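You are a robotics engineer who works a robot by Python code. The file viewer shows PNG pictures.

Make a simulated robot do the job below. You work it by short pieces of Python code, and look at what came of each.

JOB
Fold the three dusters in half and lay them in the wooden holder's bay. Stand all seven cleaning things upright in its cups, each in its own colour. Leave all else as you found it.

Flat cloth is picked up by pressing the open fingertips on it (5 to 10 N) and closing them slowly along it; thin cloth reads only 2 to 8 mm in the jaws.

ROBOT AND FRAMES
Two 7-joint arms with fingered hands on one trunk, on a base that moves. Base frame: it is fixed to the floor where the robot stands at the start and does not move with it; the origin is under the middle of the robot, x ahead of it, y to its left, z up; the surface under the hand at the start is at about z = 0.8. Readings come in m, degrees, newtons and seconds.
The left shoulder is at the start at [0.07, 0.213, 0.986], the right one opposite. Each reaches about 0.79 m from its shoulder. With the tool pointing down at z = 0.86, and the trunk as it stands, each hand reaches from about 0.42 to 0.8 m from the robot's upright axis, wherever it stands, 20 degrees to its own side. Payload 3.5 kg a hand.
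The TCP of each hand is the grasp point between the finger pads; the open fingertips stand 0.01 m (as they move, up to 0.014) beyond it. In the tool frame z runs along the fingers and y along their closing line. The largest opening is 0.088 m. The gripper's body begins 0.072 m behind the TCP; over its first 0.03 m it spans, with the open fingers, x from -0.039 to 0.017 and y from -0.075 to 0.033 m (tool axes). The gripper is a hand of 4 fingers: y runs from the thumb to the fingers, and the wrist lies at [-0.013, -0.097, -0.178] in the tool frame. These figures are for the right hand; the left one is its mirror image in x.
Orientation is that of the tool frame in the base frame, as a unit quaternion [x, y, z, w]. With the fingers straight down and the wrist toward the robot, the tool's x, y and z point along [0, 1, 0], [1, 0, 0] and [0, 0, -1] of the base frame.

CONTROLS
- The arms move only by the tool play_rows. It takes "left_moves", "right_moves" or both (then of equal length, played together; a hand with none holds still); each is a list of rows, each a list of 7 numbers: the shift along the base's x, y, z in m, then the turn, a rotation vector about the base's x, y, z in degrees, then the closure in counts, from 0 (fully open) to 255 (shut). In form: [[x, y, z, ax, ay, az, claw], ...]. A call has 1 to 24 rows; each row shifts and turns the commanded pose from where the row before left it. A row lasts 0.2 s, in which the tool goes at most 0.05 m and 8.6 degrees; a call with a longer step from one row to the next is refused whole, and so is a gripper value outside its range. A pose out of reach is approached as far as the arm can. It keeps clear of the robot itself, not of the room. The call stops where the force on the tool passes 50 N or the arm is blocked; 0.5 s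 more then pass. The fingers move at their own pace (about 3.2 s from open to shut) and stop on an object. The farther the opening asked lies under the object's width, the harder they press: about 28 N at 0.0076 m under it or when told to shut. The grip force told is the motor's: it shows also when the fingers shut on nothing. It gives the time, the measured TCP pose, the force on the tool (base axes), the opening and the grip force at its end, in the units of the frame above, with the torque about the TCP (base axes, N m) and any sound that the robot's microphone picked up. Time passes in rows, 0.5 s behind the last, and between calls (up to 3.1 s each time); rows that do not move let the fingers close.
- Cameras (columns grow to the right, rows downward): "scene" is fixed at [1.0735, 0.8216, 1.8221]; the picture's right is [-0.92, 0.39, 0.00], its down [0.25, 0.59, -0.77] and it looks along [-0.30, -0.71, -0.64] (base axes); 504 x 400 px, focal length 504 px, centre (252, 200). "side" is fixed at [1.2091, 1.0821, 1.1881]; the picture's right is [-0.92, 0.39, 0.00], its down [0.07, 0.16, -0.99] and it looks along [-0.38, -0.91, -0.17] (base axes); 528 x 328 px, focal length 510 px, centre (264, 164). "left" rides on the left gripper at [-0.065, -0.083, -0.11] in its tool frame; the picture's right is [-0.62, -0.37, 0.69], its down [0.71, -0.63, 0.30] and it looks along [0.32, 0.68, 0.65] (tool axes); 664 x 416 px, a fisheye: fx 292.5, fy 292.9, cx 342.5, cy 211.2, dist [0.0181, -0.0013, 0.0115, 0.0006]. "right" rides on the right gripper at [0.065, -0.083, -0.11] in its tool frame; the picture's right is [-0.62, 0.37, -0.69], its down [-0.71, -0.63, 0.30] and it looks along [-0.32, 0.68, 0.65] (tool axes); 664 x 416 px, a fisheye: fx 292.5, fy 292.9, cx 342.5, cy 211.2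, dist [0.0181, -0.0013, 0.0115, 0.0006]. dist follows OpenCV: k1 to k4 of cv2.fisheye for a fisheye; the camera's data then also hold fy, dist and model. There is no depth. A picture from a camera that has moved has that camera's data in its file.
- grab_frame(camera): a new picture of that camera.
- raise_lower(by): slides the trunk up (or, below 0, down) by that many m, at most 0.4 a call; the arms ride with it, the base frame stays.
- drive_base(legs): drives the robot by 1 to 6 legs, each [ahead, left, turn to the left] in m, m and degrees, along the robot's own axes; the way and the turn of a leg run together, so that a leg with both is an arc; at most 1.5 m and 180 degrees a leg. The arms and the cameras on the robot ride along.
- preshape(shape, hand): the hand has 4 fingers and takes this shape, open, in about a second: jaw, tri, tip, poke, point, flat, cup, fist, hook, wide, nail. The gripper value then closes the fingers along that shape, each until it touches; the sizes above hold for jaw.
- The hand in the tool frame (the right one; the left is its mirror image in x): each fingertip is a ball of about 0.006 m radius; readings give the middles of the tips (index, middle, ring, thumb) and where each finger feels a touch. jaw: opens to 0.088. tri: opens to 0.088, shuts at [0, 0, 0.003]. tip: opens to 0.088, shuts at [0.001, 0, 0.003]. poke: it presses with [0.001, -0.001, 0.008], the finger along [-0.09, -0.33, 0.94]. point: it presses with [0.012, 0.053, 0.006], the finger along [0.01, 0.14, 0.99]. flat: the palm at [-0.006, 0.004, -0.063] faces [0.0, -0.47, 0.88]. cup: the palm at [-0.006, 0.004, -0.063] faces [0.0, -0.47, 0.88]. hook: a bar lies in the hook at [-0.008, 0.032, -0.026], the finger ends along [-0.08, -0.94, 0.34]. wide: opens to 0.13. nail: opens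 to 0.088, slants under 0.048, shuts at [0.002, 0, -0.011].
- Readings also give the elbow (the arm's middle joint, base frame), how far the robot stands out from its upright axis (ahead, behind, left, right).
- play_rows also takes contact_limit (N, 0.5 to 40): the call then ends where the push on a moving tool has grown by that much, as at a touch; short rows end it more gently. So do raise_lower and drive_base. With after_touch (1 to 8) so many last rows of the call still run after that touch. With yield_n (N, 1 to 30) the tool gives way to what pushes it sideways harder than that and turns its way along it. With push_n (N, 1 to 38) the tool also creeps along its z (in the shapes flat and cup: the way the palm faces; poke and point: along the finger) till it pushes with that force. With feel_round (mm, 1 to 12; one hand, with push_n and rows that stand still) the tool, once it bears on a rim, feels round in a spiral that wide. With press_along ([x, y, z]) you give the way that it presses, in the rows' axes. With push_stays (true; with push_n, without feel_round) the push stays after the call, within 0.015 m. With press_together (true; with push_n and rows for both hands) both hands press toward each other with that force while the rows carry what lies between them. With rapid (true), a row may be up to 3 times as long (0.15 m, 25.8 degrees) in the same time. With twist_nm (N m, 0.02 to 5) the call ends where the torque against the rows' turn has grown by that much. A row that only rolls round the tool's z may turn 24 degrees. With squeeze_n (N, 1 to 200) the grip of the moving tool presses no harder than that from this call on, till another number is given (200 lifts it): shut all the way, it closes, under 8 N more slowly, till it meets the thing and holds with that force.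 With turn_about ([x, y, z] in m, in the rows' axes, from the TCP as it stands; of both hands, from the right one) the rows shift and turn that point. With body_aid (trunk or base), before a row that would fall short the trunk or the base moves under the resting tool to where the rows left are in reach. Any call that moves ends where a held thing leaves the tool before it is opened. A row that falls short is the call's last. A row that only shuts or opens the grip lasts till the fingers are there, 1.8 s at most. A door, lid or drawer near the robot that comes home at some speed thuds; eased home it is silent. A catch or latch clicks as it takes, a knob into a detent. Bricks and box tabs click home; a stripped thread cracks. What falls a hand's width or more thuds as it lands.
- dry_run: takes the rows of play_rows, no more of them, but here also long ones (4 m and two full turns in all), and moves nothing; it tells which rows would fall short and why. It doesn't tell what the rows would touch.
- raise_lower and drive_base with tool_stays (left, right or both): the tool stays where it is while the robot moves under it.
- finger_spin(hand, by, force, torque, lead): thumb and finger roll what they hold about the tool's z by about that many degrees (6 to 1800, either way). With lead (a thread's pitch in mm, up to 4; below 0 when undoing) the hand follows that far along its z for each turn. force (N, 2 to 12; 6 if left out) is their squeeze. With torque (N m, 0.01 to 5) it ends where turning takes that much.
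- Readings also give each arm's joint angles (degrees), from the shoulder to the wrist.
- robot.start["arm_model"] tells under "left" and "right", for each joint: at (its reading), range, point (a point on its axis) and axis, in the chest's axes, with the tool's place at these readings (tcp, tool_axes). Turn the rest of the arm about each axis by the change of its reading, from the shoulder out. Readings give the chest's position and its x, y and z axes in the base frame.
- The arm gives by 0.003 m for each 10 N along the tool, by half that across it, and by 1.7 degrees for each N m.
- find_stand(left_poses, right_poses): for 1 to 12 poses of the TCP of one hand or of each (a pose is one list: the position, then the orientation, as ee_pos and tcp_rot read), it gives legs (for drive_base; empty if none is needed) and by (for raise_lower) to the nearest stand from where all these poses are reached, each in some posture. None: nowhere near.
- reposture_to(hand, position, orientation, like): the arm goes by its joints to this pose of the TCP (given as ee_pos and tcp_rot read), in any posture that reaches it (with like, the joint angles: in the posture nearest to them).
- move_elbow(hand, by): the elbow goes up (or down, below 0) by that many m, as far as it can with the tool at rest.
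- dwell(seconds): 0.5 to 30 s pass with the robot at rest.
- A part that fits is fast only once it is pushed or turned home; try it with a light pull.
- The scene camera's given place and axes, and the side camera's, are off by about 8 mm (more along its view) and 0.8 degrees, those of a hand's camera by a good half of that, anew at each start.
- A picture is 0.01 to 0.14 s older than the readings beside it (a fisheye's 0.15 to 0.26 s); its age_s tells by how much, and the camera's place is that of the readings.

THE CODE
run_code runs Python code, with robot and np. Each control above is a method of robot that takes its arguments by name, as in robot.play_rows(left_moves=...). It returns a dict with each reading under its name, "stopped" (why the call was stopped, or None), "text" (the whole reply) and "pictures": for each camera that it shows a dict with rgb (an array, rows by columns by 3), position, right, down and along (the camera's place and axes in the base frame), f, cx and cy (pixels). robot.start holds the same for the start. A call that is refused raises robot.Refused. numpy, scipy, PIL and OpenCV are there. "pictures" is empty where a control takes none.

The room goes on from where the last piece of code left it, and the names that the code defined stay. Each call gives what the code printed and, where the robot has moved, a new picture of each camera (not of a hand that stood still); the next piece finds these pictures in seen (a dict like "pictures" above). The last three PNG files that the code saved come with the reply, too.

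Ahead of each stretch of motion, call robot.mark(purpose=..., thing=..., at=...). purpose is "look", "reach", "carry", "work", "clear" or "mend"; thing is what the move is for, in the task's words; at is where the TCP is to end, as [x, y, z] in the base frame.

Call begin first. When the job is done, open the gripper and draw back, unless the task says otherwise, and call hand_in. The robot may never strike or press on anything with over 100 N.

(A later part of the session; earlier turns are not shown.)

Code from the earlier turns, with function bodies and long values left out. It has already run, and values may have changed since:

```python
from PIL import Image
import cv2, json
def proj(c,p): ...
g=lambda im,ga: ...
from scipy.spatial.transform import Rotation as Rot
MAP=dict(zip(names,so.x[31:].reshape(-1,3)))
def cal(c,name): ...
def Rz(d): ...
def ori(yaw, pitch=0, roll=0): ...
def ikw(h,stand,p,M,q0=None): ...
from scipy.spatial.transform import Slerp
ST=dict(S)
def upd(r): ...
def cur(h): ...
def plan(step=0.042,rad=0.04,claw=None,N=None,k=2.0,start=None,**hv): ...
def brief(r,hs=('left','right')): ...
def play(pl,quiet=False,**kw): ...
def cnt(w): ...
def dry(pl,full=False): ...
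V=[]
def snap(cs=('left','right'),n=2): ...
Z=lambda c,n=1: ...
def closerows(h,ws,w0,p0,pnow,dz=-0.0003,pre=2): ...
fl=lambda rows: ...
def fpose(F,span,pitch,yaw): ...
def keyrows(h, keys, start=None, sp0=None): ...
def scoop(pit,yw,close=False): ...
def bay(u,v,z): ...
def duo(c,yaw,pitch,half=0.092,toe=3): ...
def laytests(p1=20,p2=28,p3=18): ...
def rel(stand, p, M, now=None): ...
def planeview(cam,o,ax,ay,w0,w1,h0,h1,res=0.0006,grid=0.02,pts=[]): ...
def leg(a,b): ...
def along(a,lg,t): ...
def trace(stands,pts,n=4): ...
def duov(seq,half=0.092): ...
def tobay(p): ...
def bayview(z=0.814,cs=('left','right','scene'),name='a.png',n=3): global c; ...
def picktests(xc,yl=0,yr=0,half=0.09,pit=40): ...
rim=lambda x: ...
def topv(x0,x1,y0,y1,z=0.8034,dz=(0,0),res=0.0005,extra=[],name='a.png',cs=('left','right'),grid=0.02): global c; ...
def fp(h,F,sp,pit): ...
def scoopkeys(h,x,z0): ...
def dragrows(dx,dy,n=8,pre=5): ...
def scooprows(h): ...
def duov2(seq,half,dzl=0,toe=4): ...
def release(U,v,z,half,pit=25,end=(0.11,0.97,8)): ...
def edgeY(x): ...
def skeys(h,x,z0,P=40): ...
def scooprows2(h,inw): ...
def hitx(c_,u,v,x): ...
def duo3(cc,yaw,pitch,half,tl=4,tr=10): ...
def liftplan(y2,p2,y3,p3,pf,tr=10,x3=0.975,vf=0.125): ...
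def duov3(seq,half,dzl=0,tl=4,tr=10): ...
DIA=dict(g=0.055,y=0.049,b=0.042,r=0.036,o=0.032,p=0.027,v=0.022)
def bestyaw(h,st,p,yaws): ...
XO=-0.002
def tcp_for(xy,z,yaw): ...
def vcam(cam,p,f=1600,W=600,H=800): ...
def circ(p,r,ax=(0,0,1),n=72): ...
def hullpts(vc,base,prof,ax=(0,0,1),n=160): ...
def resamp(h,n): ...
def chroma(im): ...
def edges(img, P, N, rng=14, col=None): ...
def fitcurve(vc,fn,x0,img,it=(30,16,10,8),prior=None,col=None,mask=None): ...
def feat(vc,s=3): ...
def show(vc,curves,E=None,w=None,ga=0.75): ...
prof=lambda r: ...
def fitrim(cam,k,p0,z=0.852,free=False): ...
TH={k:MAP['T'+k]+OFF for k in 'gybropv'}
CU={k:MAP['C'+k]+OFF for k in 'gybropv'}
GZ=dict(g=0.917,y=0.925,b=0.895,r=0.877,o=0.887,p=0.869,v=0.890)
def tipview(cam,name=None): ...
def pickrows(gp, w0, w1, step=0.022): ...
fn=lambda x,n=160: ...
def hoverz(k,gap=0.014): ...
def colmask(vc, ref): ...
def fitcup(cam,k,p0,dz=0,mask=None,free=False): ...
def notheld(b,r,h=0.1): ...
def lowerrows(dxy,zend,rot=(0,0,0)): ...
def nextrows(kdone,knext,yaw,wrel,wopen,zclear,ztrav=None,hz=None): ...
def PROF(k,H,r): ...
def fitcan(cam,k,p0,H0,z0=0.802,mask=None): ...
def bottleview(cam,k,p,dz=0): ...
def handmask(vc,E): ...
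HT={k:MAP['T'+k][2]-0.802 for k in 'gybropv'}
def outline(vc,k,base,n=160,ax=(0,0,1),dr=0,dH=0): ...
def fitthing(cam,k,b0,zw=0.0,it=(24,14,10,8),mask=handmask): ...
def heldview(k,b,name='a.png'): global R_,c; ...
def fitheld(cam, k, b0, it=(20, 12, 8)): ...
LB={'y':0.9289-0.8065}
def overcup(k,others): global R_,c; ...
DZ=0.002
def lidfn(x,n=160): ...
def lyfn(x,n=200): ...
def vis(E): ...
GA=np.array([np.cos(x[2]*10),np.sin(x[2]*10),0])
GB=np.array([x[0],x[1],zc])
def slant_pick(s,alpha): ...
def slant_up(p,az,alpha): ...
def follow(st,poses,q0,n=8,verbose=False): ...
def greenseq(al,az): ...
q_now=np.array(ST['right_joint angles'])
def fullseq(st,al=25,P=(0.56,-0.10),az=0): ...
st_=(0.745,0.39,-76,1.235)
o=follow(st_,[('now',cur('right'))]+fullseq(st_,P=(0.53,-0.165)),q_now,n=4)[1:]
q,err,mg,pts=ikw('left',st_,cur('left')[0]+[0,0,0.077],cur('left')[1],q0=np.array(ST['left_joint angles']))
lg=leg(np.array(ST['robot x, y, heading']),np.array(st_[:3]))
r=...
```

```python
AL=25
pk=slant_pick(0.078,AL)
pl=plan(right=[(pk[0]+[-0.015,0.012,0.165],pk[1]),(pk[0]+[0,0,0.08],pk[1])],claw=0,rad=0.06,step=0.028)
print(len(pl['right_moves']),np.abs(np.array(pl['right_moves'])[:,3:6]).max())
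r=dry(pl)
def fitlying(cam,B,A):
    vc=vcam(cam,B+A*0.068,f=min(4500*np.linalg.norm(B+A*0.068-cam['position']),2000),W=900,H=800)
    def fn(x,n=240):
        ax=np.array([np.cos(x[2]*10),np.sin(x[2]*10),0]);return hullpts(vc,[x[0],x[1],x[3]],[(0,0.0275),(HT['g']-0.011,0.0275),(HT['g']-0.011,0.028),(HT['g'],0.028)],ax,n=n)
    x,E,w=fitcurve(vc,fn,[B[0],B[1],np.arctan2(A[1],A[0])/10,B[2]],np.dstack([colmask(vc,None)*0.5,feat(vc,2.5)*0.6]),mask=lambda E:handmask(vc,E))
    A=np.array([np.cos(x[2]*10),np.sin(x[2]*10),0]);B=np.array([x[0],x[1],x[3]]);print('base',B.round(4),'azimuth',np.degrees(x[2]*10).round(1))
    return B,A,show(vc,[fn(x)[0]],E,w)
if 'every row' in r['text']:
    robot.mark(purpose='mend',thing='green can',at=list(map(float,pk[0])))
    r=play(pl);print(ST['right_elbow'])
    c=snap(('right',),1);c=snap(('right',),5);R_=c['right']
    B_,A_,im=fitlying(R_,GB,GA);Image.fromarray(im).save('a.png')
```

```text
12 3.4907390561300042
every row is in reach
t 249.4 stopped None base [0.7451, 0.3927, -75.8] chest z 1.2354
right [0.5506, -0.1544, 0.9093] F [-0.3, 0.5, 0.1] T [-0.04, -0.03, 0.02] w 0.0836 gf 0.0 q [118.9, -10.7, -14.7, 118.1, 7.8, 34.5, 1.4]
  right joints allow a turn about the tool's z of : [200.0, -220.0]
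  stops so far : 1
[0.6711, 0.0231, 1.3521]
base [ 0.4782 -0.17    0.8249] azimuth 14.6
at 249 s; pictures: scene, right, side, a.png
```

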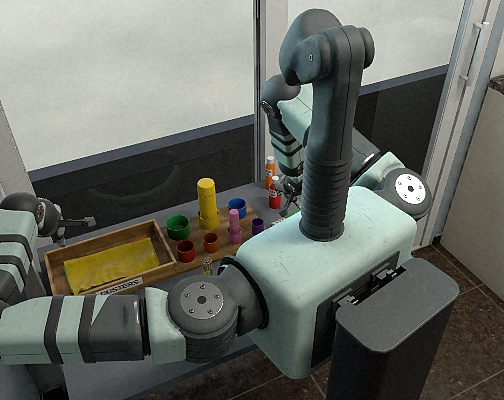

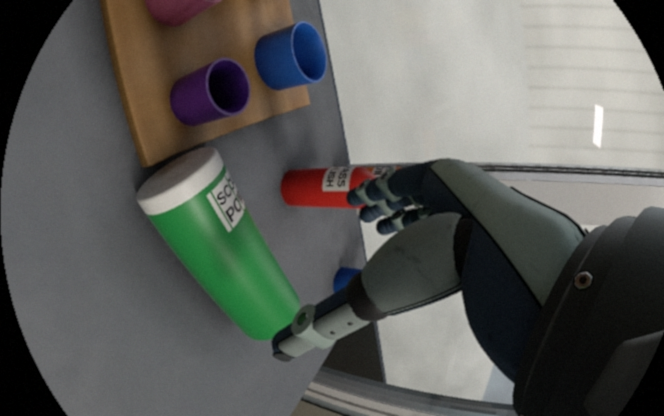

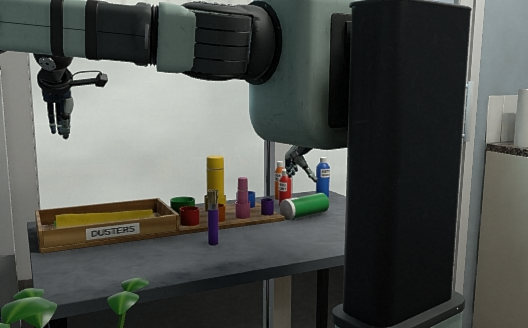

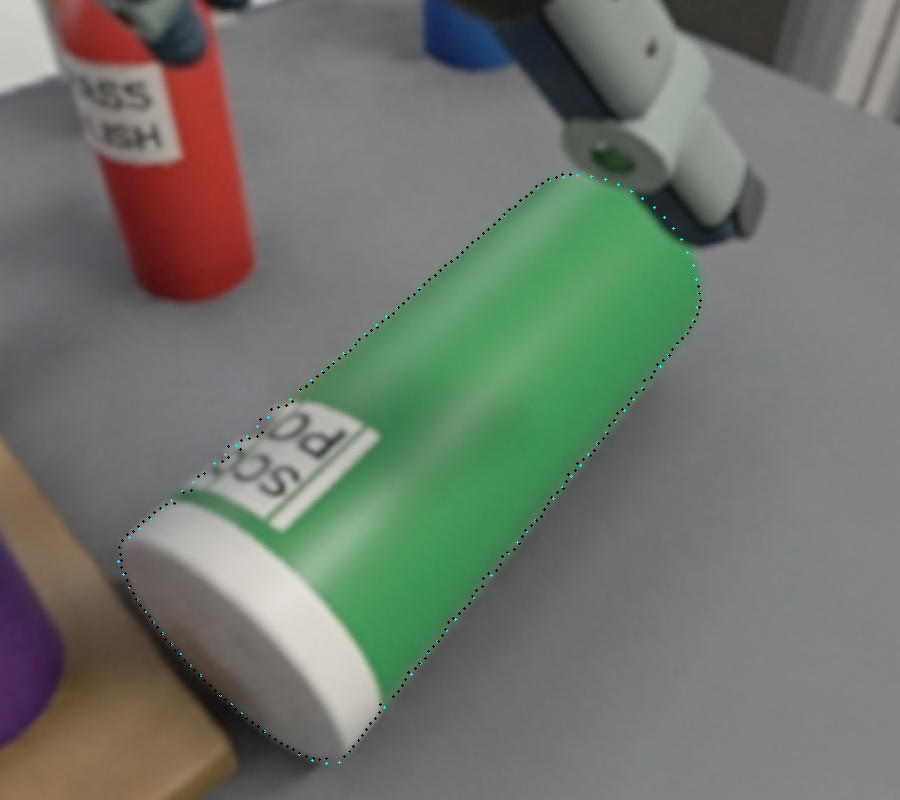

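```python
ims=[]
for k in 'vb':
    for dz in (0.0,-0.004):
        x,im=fitcup(R_,k,CU[k],dz=dz);print(k,dz,x.round(4),(x[:2]-MAP['C'+k][:2]).round(4))
    ims.append(np.pad(im,((100,100),(0,0),(0,0))))
x,im=fitthing(R_,'r',[*TH['r'][:2],0.801]);print(x.round(4),(x[:2]-MAP['Tr'][:2]).round(4));ims.append(im)
Image.fromarray(np.hstack(ims)).save('a.png')
# two-view check of the can with the previous hand picture
Rp=cal(seen['right'],'right') if False else None
prev=[v for v in V if 'right' in v[1] and abs(v[0]['time_s']-242.0)<0.3][-1];Rp=cal(prev[1]['right'],'right')
for nm,cam in (('now',R_),('prev',Rp)):
    for z in (0.825,0.8275,0.83):
        o=np.array(cam['position']);ref=(B_+A_*0.07) if nm=='now' else (GB+GA*0.07);q=o+(ref-o)*(z-o[2])/(ref[2]-o[2]);print(nm,z,q.round(4),'across',(q@[-GA[1],GA[0],0]).round(4))
```

```text
v 0.0 [ 0.649  -0.1695  0.0162] [ 0.0024 -0.0012]
v -0.004 [ 0.6496 -0.1729  0.017 ] [ 0.003  -0.0046]
b 0.0 [ 0.672  -0.2689  0.0255] [ 0.0021 -0.0002]
b -0.004 [ 0.6733 -0.2749  0.0266] [ 0.0034 -0.0061]
[ 0.5478 -0.2715  0.8001  0.0001] [ 0.004 -0.002]
now 0.825 [ 0.5461 -0.1523  0.825 ] across -0.2848
now 0.8275 [ 0.5474 -0.1506  0.8275] across -0.2835
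now 0.83 [ 0.5487 -0.149   0.83  ] across -0.2823
prev 0.825 [ 0.5443 -0.1558  0.825 ] across -0.2878
prev 0.8275 [ 0.5436 -0.1556  0.8275] across -0.2873
prev 0.83 [ 0.5429 -0.1553  0.83  ] across -0.2869
at 249 s; pictures: a.png
```

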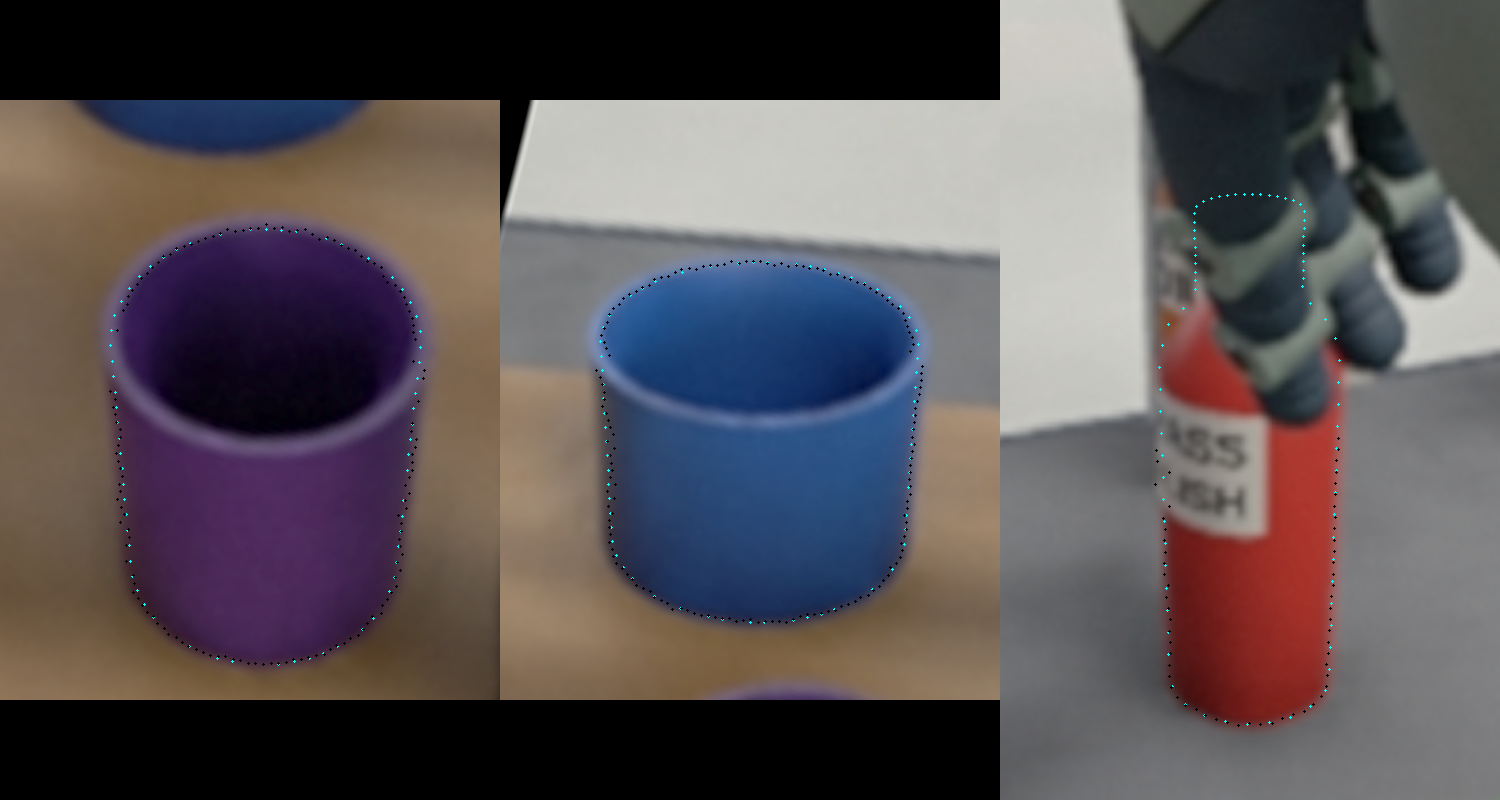

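```python
GB=np.array([0.4793,-0.1686,0.8265]);GA=A_
pk=slant_pick(0.078,AL)
pl=plan(right=[(pk[0]+[0,0,0.05],pk[1]),pk],claw=0,step=0.02,rad=0.02);pl['right_moves'][-1][6]=cnt(0.074);pl['right_moves']+=Z(255,2)
r=dry(pl)
if 'every row' in r['text']:
    robot.mark(purpose='mend',thing='green can',at=list(map(float,pk[0])))
    r=play(pl,squeeze_n=16);print(ST['right_fingertips'])
    c=snap(('right',),1);c=snap(('right',),5);R_=c['right']
    B_,A_,im=fitlying(R_,GB,GA);Image.fromarray(im).save('a.png')
```

```text
every row is in reach
t 252.9 stopped None base [0.7451, 0.3927, -75.8] chest z 1.2354
right [0.554, -0.1486, 0.8269] F [-0.1, 0.3, 0.1] T [-0.03, 0.0, 0.01] w 0.0508 gf 15.8 q [102.9, -9.7, -12.1, 108.0, 16.3, 39.2, 8.9]
  left_mean force : [-0.27, -0.12, -0.42]
  right_mean force : [-0.05, 0.41, 0.31]
  right_touch : [[0.0046, 0.0241, 0.0031], [-0.0096, 0.0255, 0.0031], [-0.0216, 0.023, 0.001], [0.0009, -0.0306, 0.0025]]
  right joints allow a turn about the tool's z of : [230.0, -230.0]
  stops so far : 1
[[0.0045, 0.0281, 0.0025], [-0.0099, 0.0282, 0.0022], [-0.0227, 0.0255, -0.0002], [0.001, -0.0339, 0.0029]]
base [ 0.4816 -0.1625  0.8261] azimuth 12.9
at 253 s; pictures: scene, right, side, a.png
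```

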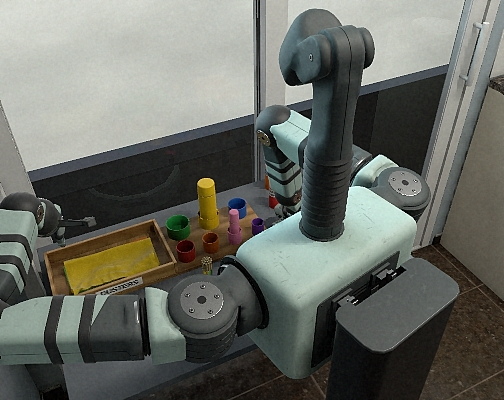

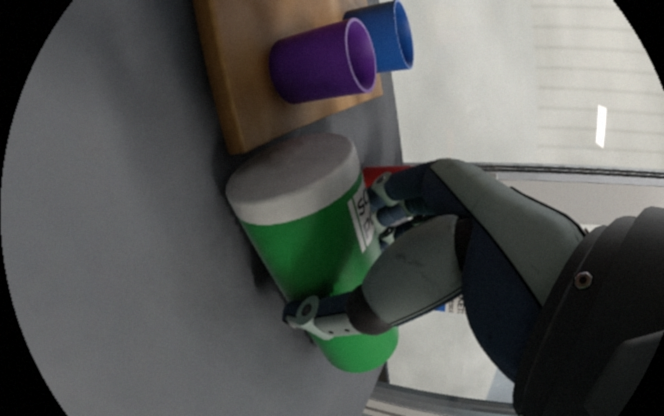

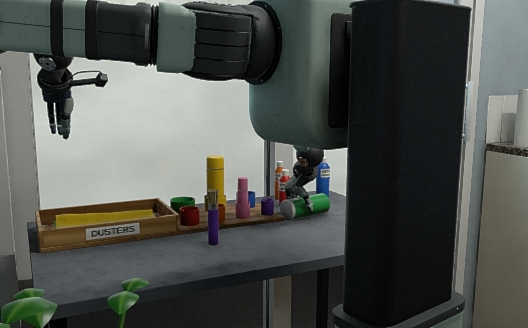

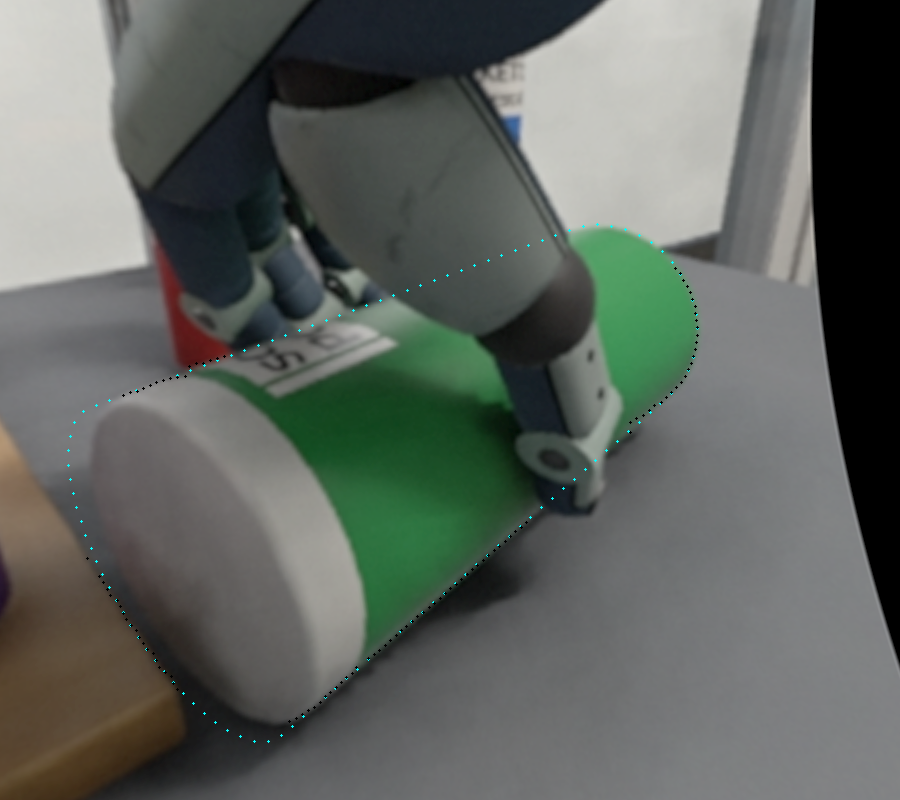

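```python
p0,M0=cur('right');PS=np.array([0.52,-0.155]);AZ=6
su=slant_up([*PS,0.894],AZ,AL);sl=Slerp([0,1],Rot.from_matrix([M0,su[1]]))
pl=plan(right=[([0.550,-0.148,0.865],sl(0.08).as_matrix()),([0.537,-0.151,0.905],sl(0.55).as_matrix()),su],claw=255,rad=0.06,step=0.03)
rows=np.array(pl['right_moves']);print(len(rows),np.linalg.norm(rows[:,3:6],axis=1).max())
# lowest point of the can along the way
p=p0.copy();M=M0.copy();at=M0.T@GA
for q in rows:
    p=p+q[:3];M=Rot.from_rotvec(np.radians(q[3:6])).as_matrix()@M;a=M@at;print((p[2]-0.078*a[2]-0.0275*np.sqrt(max(0,1-a[2]**2))).round(3),end=' ')
r=dry(pl)
if 'every row' in r['text']:
    robot.mark(purpose='mend',thing='green can',at=[*map(float,PS),0.88])
    r=play(pl);print(ST['right_fingertips'],ST['right_elbow'])
    c=snap(('right','side'),1);c=snap(('right','side'),5);R_=c['right']
    p,M=cur('right');b=p-[0,0,0.078]
    vc=vcam(R_,p,f=700,W=700,H=900)
    u,v=proj(c['side'],p).astype(int)
    Image.fromarray(np.hstack([show(vc,[outline(vc,'g',b+M[:,1]*-0.003)[0]]),cv2.resize(c['side']['rgb'][v-45:v+45,u-45:u+45],None,fx=10,fy=10,interpolation=cv2.INTER_CUBIC)])).save('a.png')
```

```text
19 5.193761140535777
0.807 0.822 0.827 0.825 0.824 0.824 0.824 0.824 0.825 0.825 0.824 0.822 0.819 0.817 0.816 0.815 0.815 0.816 0.816 every row is in reach
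t 257.3 stopped None base [0.7451, 0.3927, -75.8] chest z 1.236
right [0.5182, -0.1551, 0.8924] F [0.3, -0.2, -2.2] T [0.04, 0.07, 0.02] w 0.0508 gf 15.2 q [78.1, 56.9, 12.5, 63.9, -72.0, -16.0, -0.3]
  right_touch : [[0.0048, 0.0248, 0.0028], [-0.0089, 0.025, 0.0028], [-0.0233, 0.0238, 0.0015], [0.0007, -0.0305, 0.003]]
  right joints allow a turn about the tool's z of : [150.0, -10.0]
  stops so far : 1
[[0.0045, 0.0281, 0.0025], [-0.0097, 0.0279, 0.0034], [-0.0235, 0.0266, 0.0007], [-0.0001, -0.0339, 0.0035]] [0.3612, 0.06, 1.1741]
at 257 s; pictures: scene, right, side, a.png
```

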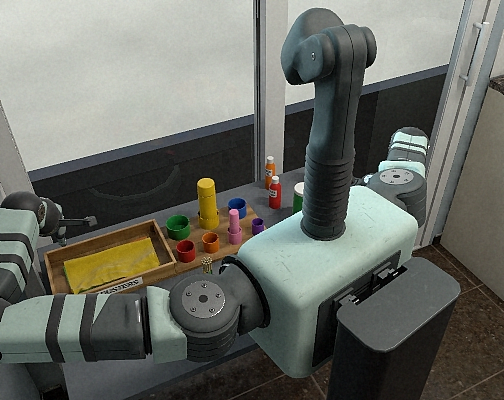

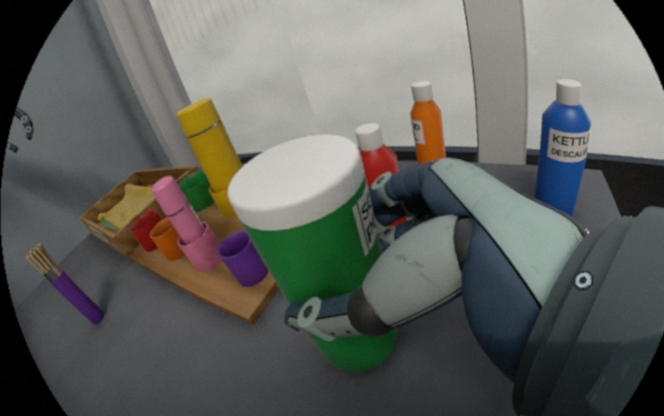

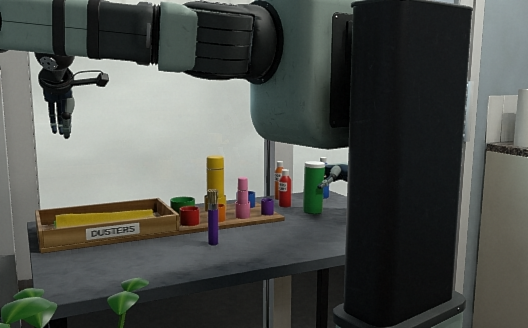

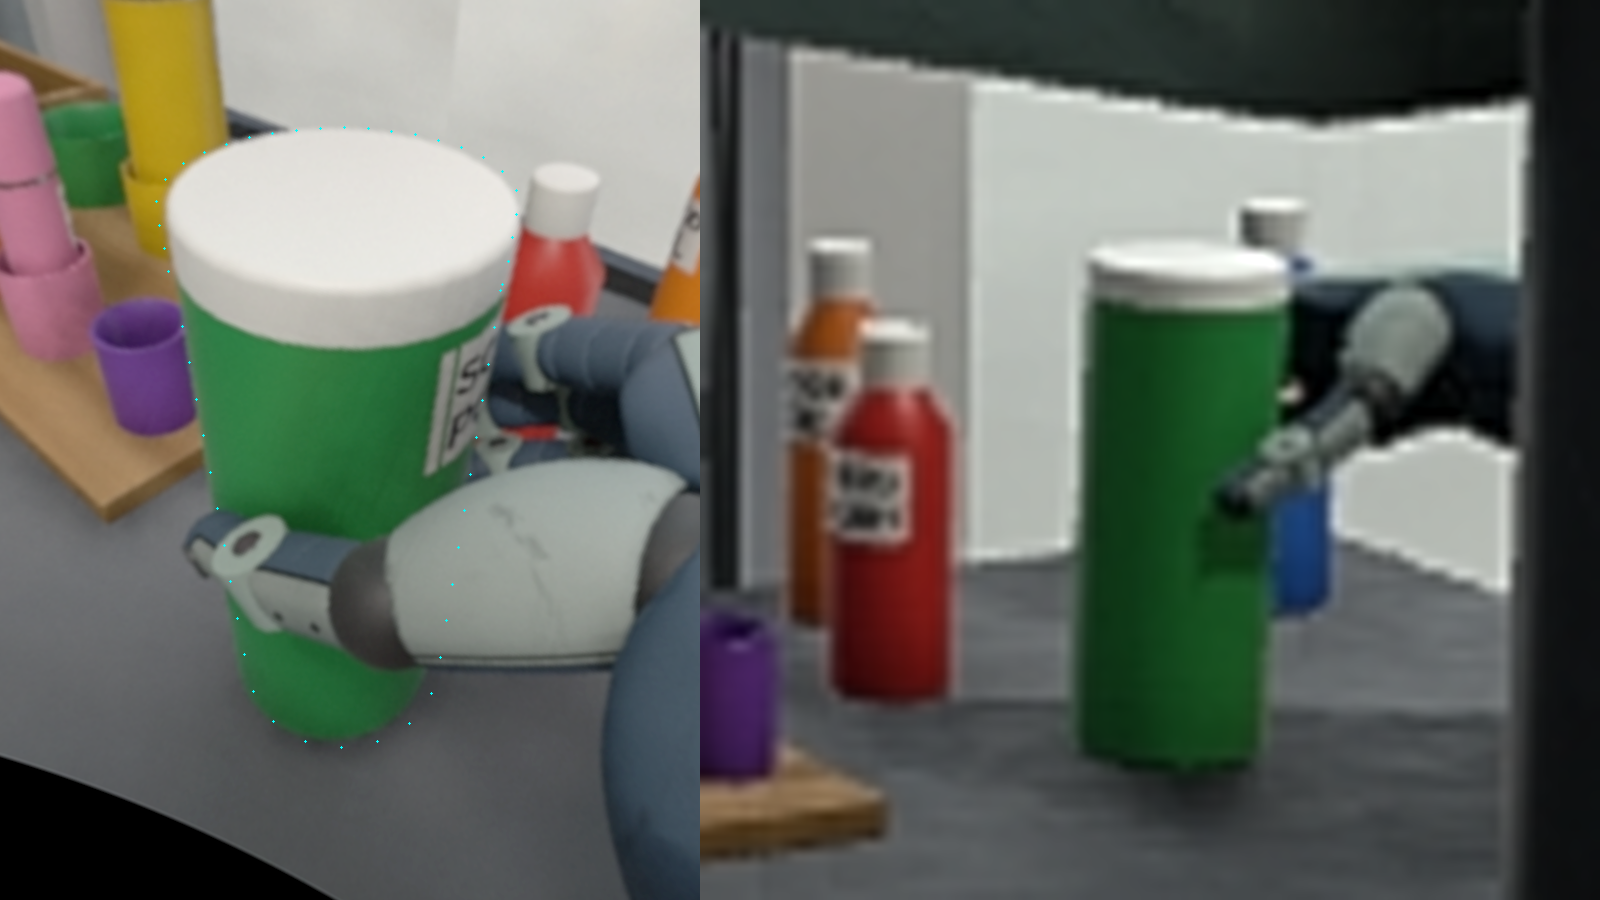

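```python
pl={'right_moves':fl([[0,0,-0.003,0,0,0,255]]*2+[[0,0,-0.002,0,0,0,255]]*8)}
robot.mark(purpose='mend',thing='green can',at=[0.518,-0.155,0.879])
r=play(pl,contact_limit=3);print(ST['right_fingertips'])
```

```text
t 259.2 stopped stopped in row 7 (right hand): the force on the tool changed by as much as was asked; the commanded pose now lies on the row's line, as far along as the tool got base [0.7451, 0.3927, -75.8] chest z 1.2356
right [0.5182, -0.1553, 0.8822] F [0.7, 0.0, 0.0] T [0.05, 0.14, 0.01] w 0.0504 gf 16.1 q [73.4, 57.7, 19.0, 61.6, -70.1, -18.4, -1.1]
  right_touch : [[0.0059, 0.0247, 0.0026], [-0.0103, 0.0241, 0.0034], [-0.0229, 0.0226, 0.0011], [0.0008, -0.0303, 0.0031]]
  right joints allow a turn about the tool's z of : [150.0, -10.0]
  stops so far : 1
  stopped in row 7 (right hand) : the force on the tool changed by as much as was asked; the commanded pose now lies on the row's line, as far along as the tool got
[[0.0045, 0.0281, 0.0025], [-0.0109, 0.0285, 0.0026], [-0.0244, 0.0256, -0.0001], [0.0018, -0.034, 0.0033]]
at 259 s; pictures: scene, right, side
```

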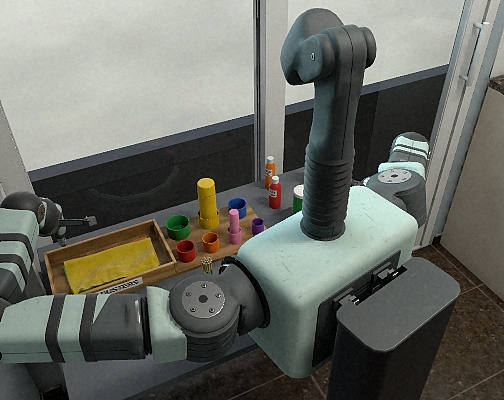

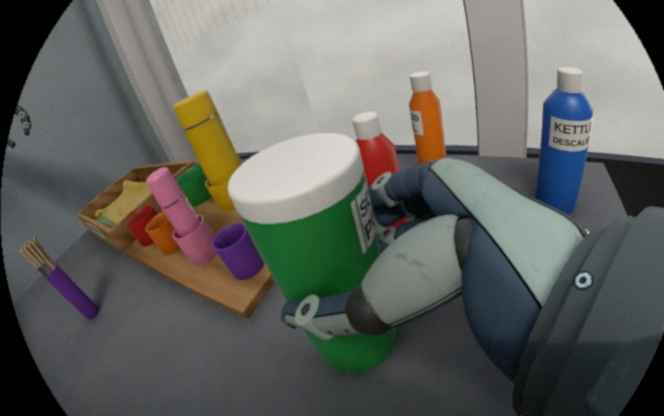

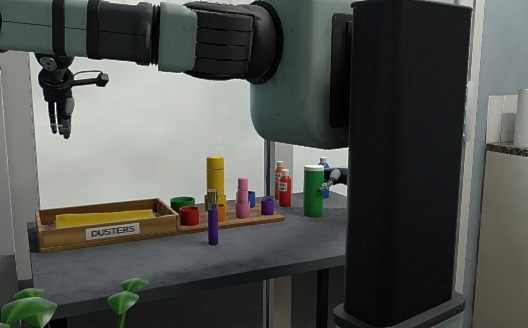

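```python
k='g';p0,M0=cur('right');TH['g'][:2]=(p0+M0[:,1]*-0.003)[:2]+[0.001,0]
hv=tcp_for(TH['g'],0.975,-84);sl=Slerp([0,1],Rot.from_matrix([M0,hv[1]]))
pl=plan(right=[([p0[0],p0[1]+0.002,0.925],sl(0.12).as_matrix()),([p0[0]+0.002,p0[1]+0.003,0.972],sl(0.5).as_matrix()),hv],claw=0,rad=0.05,step=0.028)
pl['right_moves']=Z(cnt(0.082),1)+pl['right_moves'];print(len(pl['right_moves']))
r=dry(pl)
HT['g']=0.134;DIA['g']=0.054
if 'every row' in r['text']:
    robot.mark(purpose='mend',thing='green can',at=list(map(float,tcp_for(TH['g'],0.915,-84)[0])))
    r=play(pl);print(ST['right_elbow'])
    c=snap(('right',),1);c=snap(('right',),6);R_=c['right'];ims=[]
    for j in 'gro':
        x,im=fitthing(R_,j,[*TH[j][:2],0.803]);print(j,x.round(4),(x[:2]-MAP['T'+j][:2]).round(4));ims.append(im)
    Image.fromarray(np.hstack(ims)).save('a.png')
```

```text
16
every row is in reach
t 264.2 stopped None base [0.7451, 0.3927, -75.8] chest z 1.2356
right [0.5221, -0.1514, 0.9758] F [0.0, 0.1, -0.1] T [-0.01, 0.0, -0.01] w 0.0856 gf 0.1 q [136.6, 11.6, -26.1, 120.6, -20.5, 20.3, -16.4]
  right joints allow a turn about the tool's z of : [240.0, -190.0]
  stops so far : 1
[0.5421, 0.045, 1.426]
g [ 0.5227 -0.1443  0.8119 -0.0012] [0.1276 0.0528]
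r [ 0.5484 -0.2724  0.8012 -0.0001] [ 0.0046 -0.003 ]
o [ 0.5255 -0.3594  0.8021  0.0002] [ 0.0058 -0.0027]
at 264 s; pictures: scene, right, side, a.png
```

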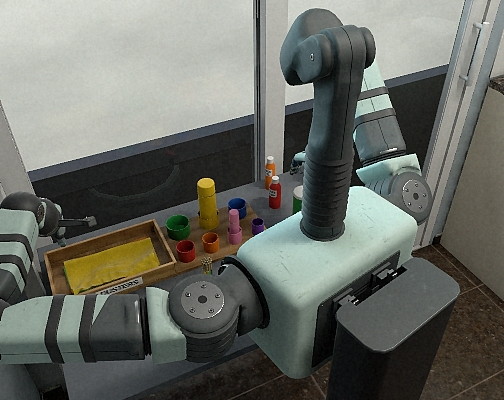

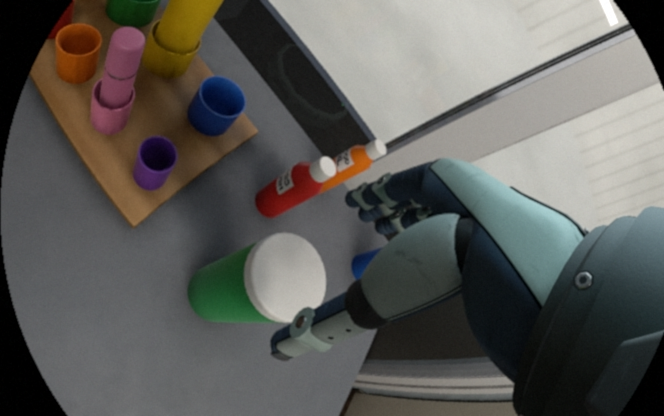

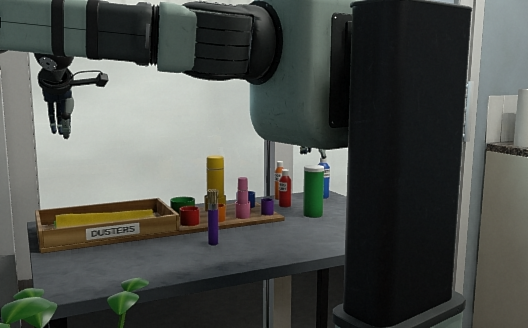

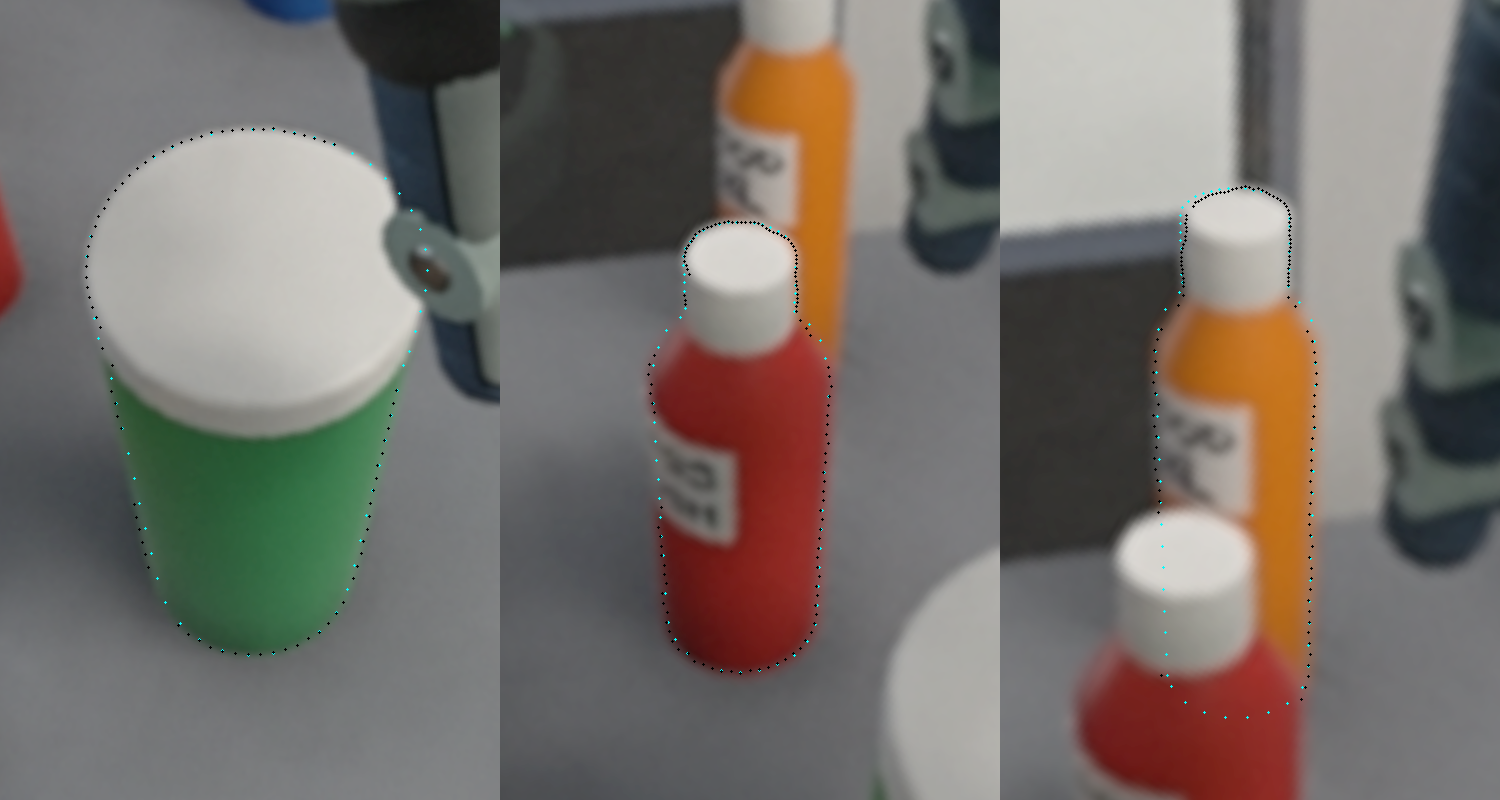

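```python
HT['g']=0.136;TH['g'][:2]=[0.5212,-0.1468]
gp=tcp_for(TH['g'],0.915,-84)
pl=pickrows(gp,0.086,0.072,step=0.018)
r=dry(pl)
if 'every row' in r['text']:
    robot.mark(purpose='reach',thing='green can',at=list(map(float,gp[0])))
    r=play(pl)
    c=snap(('right',),1);c=snap(('right',),6);R_=c['right'];ims=[]
    for zw in (0,5000):
        x,im=fitthing(R_,'g',[*TH['g'][:2],0.802],zw=zw);print(x.round(4));ims.append(im)
    x,im=fitthing(R_,'r',[0.548,-0.272,0.802]);print(x.round(4));ims.append(im)
    Image.fromarray(np.hstack(ims)).save('a.png')
```

```text
every row is in reach
t 265.9 stopped None base [0.7451, 0.3927, -75.8] chest z 1.2356
right [0.5235, -0.1469, 0.9142] F [0.0, 0.0, 0.4] T [0.04, 0.01, 0.0] w 0.0792 gf 10.5 q [125.2, 15.0, -22.4, 116.9, -20.8, 28.2, -17.4]
  right joints allow a turn about the tool's z of : [230.0, -190.0]
  stops so far : 1
[ 0.5224 -0.1466  0.8054 -0.0008]
[ 0.5215 -0.1481  0.802  -0.0003]
[ 0.5484 -0.2725  0.8012 -0.0003]
at 266 s; pictures: scene, right, side, a.png
```

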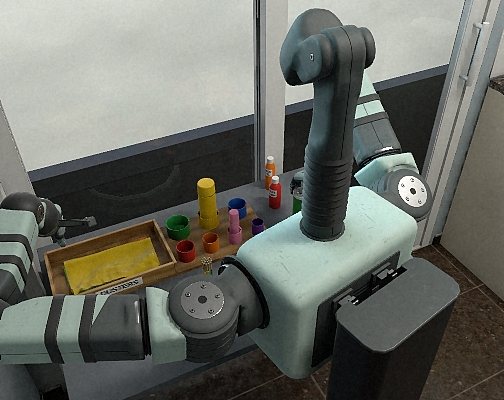

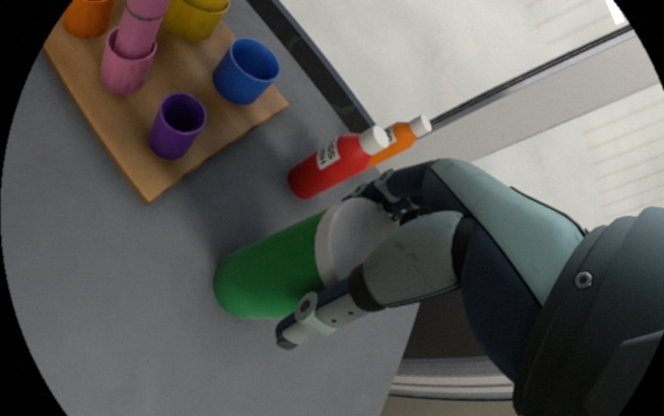

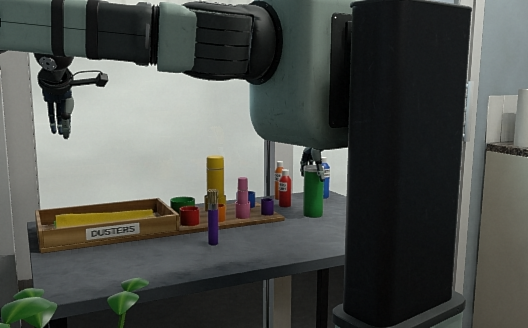

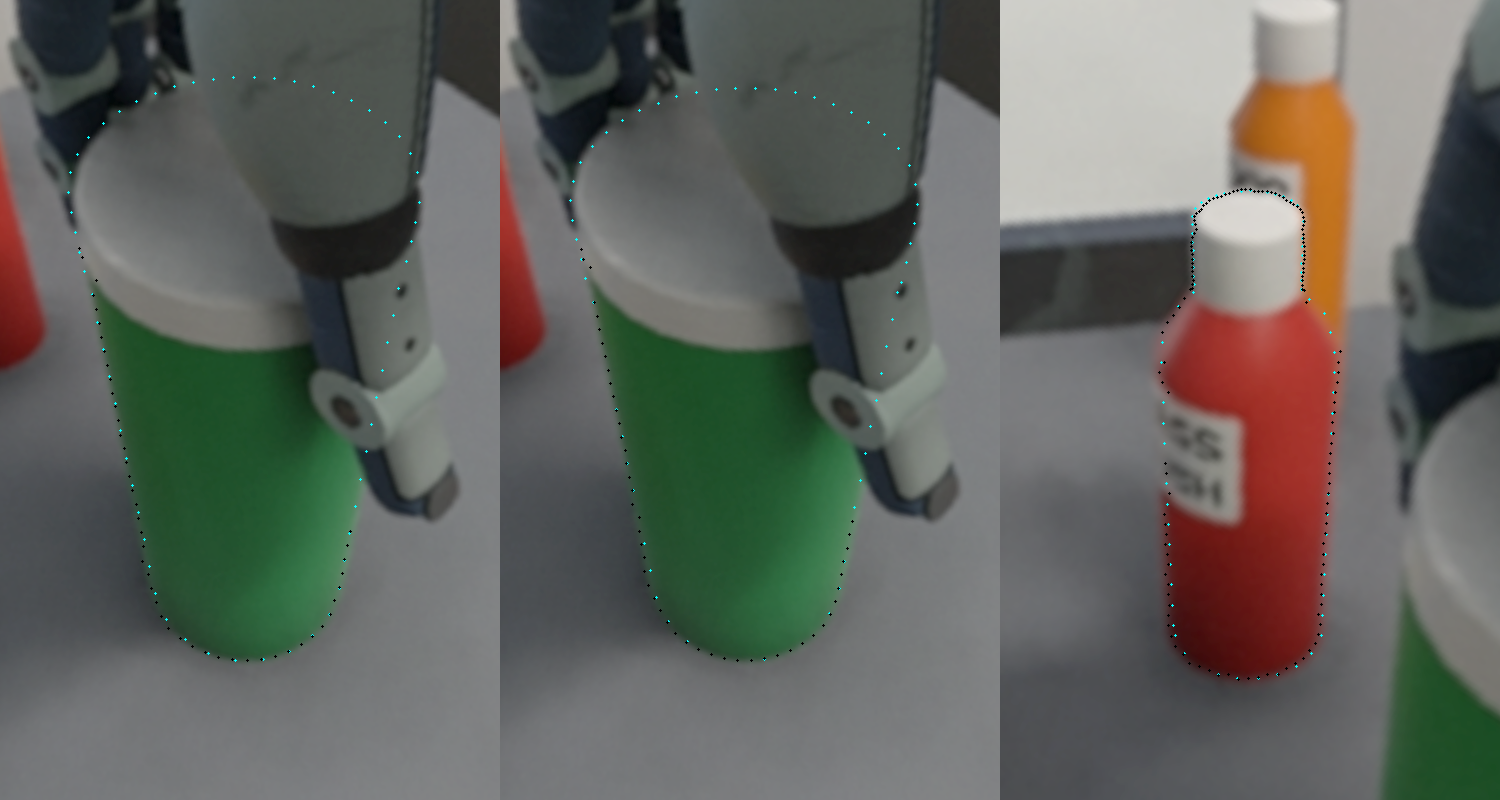

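```python
robot.mark(purpose='reach',thing='green can',at=list(map(float,gp[0])))
r=play({'right_moves':fl([[0,-0.0006,0,0,0,0,255]]+Z(255,2))},squeeze_n=16);print(ST['right_fingertips'])
k='g';LB[k]=cur('right')[0][2]-0.802
x,im=heldview(k,[0.5215,-0.148,0.802]);Image.fromarray(im).save('a.png')
CU['g'][:2]=MAP['Cg'][:2]+[0.007,-0.003]
p0=cur('right')[0];hv=tcp_for(CU[k],0.870+LB[k],-66)
vias=[([p0[0]+0.01,p0[1]+0.002,1.01],ori(-82,0)),([0.72,-0.115,1.045],ori(-72,0)),([0.84,-0.16,1.035],ori(-66,0)),([hv[0][0],hv[0][1]+0.012,1.015],hv[1]),hv]
pl=plan(right=vias,claw=255,rad=0.06,step=0.03)
print(len(pl['right_moves']),(p0+np.cumsum(np.array(pl['right_moves'])[:,:3],0)).round(3))
st_=(*ST['robot x, y, heading'],ST['chest position'][2])
o=follow(st_,[('now',cur('right'))]+[(str(i),(np.array(v[0]),v[1])) for i,v in enumerate(vias)],ST['right_joint angles'],verbose=True)
r=dry({'right_moves':pl['right_moves'][:24]})
```

```text
t 268.9 stopped None base [0.7451, 0.3927, -75.8] chest z 1.2357
right [0.5238, -0.148, 0.9144] F [-0.1, 0.2, 0.1] T [0.0, 0.0, 0.0] w 0.053 gf 16.0 q [125.3, 14.9, -22.3, 116.9, -20.7, 28.1, -17.3]
  left_mean force : [-0.18, 0.05, -0.25]
  right_mean force : [0.0, 0.2, 0.13]
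  right_touch : [[0.0036, 0.0234, 0.0046], [-0.0077, 0.024, 0.0028], None, [0.0009, -0.03, 0.0032]]
  right joints allow a turn about the tool's z of : [230.0, -190.0]
  stops so far : 1
[[0.0054, 0.0282, 0.0037], [-0.0083, 0.0279, 0.003], [-0.0225, 0.0244, 0.0014], [0.0005, -0.0336, 0.0029]]
held: grip point [ 0.5214 -0.1454] base [ 0.5248 -0.1416  0.8021] tilt deg [-1.8 -2. ]
20 [[ 0.525 -0.148  0.925]
 [ 0.528 -0.147  0.95 ]
 [ 0.532 -0.146  0.978]
 [ 0.544 -0.144  1.   ]
 [ 0.563 -0.141  1.014]
 [ 0.591 -0.137  1.021]
 [ 0.619 -0.132  1.026]
 [ 0.648 -0.127  1.032]
 [ 0.677 -0.123  1.037]
 [ 0.706 -0.122  1.04 ]
 [ 0.734 -0.125  1.042]
 [ 0.762 -0.131  1.041]
 [ 0.79  -0.141  1.039]
 [ 0.816 -0.153  1.036]
 [ 0.835 -0.171  1.033]
 [ 0.849 -0.194  1.028]
 [ 0.858 -0.221  1.021]
 [ 0.865 -0.247  1.012]
 [ 0.867 -0.258  0.992]
 [ 0.867 -0.262  0.982]]
now      mg  28 err 0.000 [126.  19. -18. 115. -15.  27. -18.] elbow [0.52 0.02 1.38] dq 0
0        mg  21 err 0.000 [145.  14. -21. 122. -12.  15. -18.] elbow [0.52 0.08 1.45] dq 18
1        mg  17 err 0.000 [149.   3.  13. 124.  11.  12.   2.] elbow [0.59 0.1  1.47] dq 33
2        mg  22 err 0.000 [131.   2.  35.  99.  29.   3.  -5.] elbow [0.62 0.04 1.41] dq 25
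3        mg  23 err 0.000 [114.   0.  39.  67.  33.  -7. -22.] elbow [0.64 0.01 1.34] dq 31
4        mg  23 err 0.000 [106.   1.  44.  61.  35.  -4. -28.] elbow [ 0.64 -0.    1.3 ] dq 7
every row is in reach
at 269 s; pictures: scene, right, side, a.png
```

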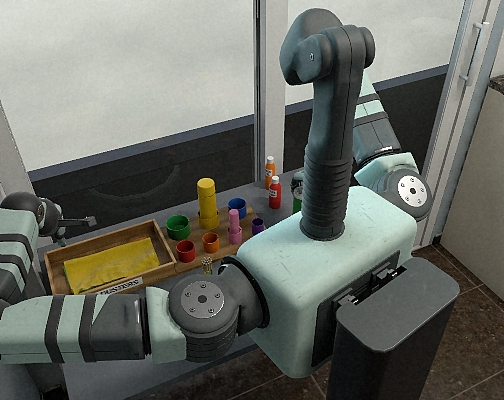

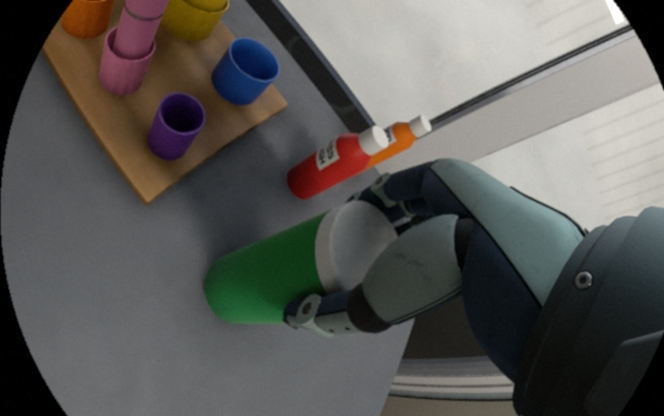

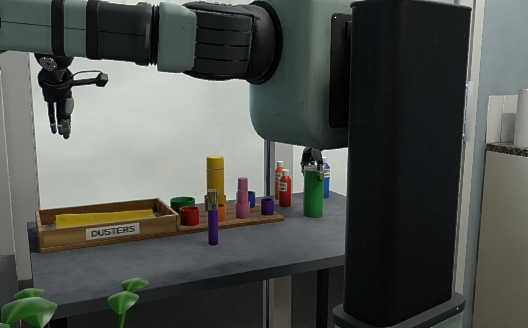

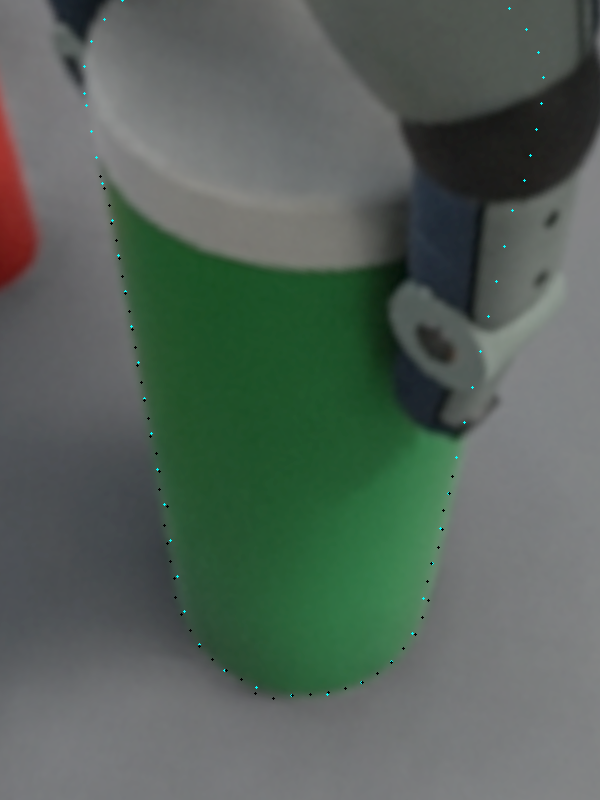

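```python
def place_pose(bb,ax,base_goal,yaw):
    # hand pose that brings the held thing upright with its foot at base_goal
    p,M=cur('right');bt=M.T@(bb-p);at=M.T@ax;M1=ori(yaw,0);a1=M1@at
    v=np.cross(a1,[0,0,1.]);M2=Rot.from_rotvec(v/np.linalg.norm(v)*np.arcsin(np.linalg.norm(v))).as_matrix()@M1
    return np.array(base_goal)-M2@bt,M2
hv=place_pose(*x,[*CU['g'][:2],0.872],-66);print(hv[0])
vias=[([p0[0]+0.01,p0[1]+0.002,1.01],ori(-82,0)),([0.72,-0.115,1.045],ori(-72,0)),([0.845,-0.16,1.035],hv[1]),([hv[0][0],hv[0][1]+0.012,1.017],hv[1]),hv]
pl=plan(right=vias,claw=255,rad=0.06,step=0.03)
r=dry(pl)
def overcup(k,others,b=None):
    global c,R_
    c=snap(('right',),1);c=snap(('right','side','scene','left'),5);R_=c['right']
    p,M=cur('right');b=p+M[:,0]*XO-[0,0,LB[k]] if b is None else b
    (bb,ax),im=fitheld(R_,k,b,it=(26,16,10,8));ims=[im]
    def nh(vc,E):
        P=hullpts(vc,bb,[(0,DIA[k]/2+0.002),(HT[k],DIA[k]/2+0.002)],ax)[0].astype(np.float32)
        return np.array([cv2.pointPolygonTest(P,(float(e[0]),float(e[1])),False)<0 for e in E])*handmask(vc,E)
    for j in k+others:
        x,im=fitcup(R_,j,np.r_[MAP['C'+j][:2]+(CU[k]-MAP['C'+k])[:2],0.852],dz=DZ,mask=nh);print('cup',j,x.round(4),'off',(x[:2]-MAP['C'+j][:2]).round(4),'-> own cup',(x[:2]-MAP['C'+j][:2]+MAP['C'+k][:2]).round(4));ims.append(np.pad(im,((100,100),(0,0),(0,0))))
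    A=np.hstack(ims);Image.fromarray(cv2.resize(A,None,fx=0.85,fy=0.85,interpolation=cv2.INTER_AREA)).save('a.png')
    out=[]
    for nm in ('scene','side'):
        u,v=proj(c[nm],MAP['C'+k]+[0,0,0.02]).astype(int);out.append(cv2.resize(g(c[nm]['rgb'],0.8)[v-35:v+35,u-30:u+30],None,fx=10,fy=10,interpolation=cv2.INTER_CUBIC))
    out.append(g(vcam(c['left'],CU[k]+[0,0,0.015],f=2200,W=600,H=700)['rgb'],0.7))
    Image.fromarray(np.hstack(out)).save('b.png')
    return bb,ax
DZ=0.0
if 'every row' in r['text']:
    robot.mark(purpose='carry',thing='green can',at=list(map(float,hv[0]-[0,0,0.054])))
    r=play(pl);print(ST['right_fingertips'])
    bb,ax=overcup('g','ro')
```

```text
[ 0.8679 -0.2642  0.9844]
every row is in reach
t 273.7 stopped None base [0.7451, 0.3927, -75.8] chest z 1.2355
right [0.8691, -0.2639, 0.9846] F [0.0, 0.3, -2.3] T [0.0, 0.0, -0.02] w 0.0522 gf 16.3 q [117.1, -13.1, 12.2, 69.3, 10.2, -7.9, -0.1]
  right_touch : [[0.0037, 0.0235, 0.0039], [-0.0079, 0.025, 0.0047], [-0.02, 0.0203, 0.0004], [0.0, -0.0297, 0.0025]]
  right joints allow a turn about the tool's z of : [40.0, -60.0]
  stops so far : 1
[[0.0054, 0.0282, 0.0037], [-0.0087, 0.0282, 0.0048], [-0.0225, 0.0244, 0.0014], [0.0007, -0.034, 0.0029]]
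held: grip point [ 0.8663 -0.259 ] base [ 0.8667 -0.2609  0.8723] tilt deg [-0.2  1. ]
cup g [ 0.8661 -0.2581  0.031 ] off [0.0084 0.0015] -> own cup [ 0.8661 -0.2581]
cup r [ 0.874  -0.159   0.0229] off [ 0.0071 -0.0006] -> own cup [ 0.8648 -0.2601]
cup o [ 0.8017 -0.1617  0.0211] off [ 0.0085 -0.0004] -> own cup [ 0.8662 -0.26  ]
at 274 s; pictures: scene, right, side, a.png, b.png
```

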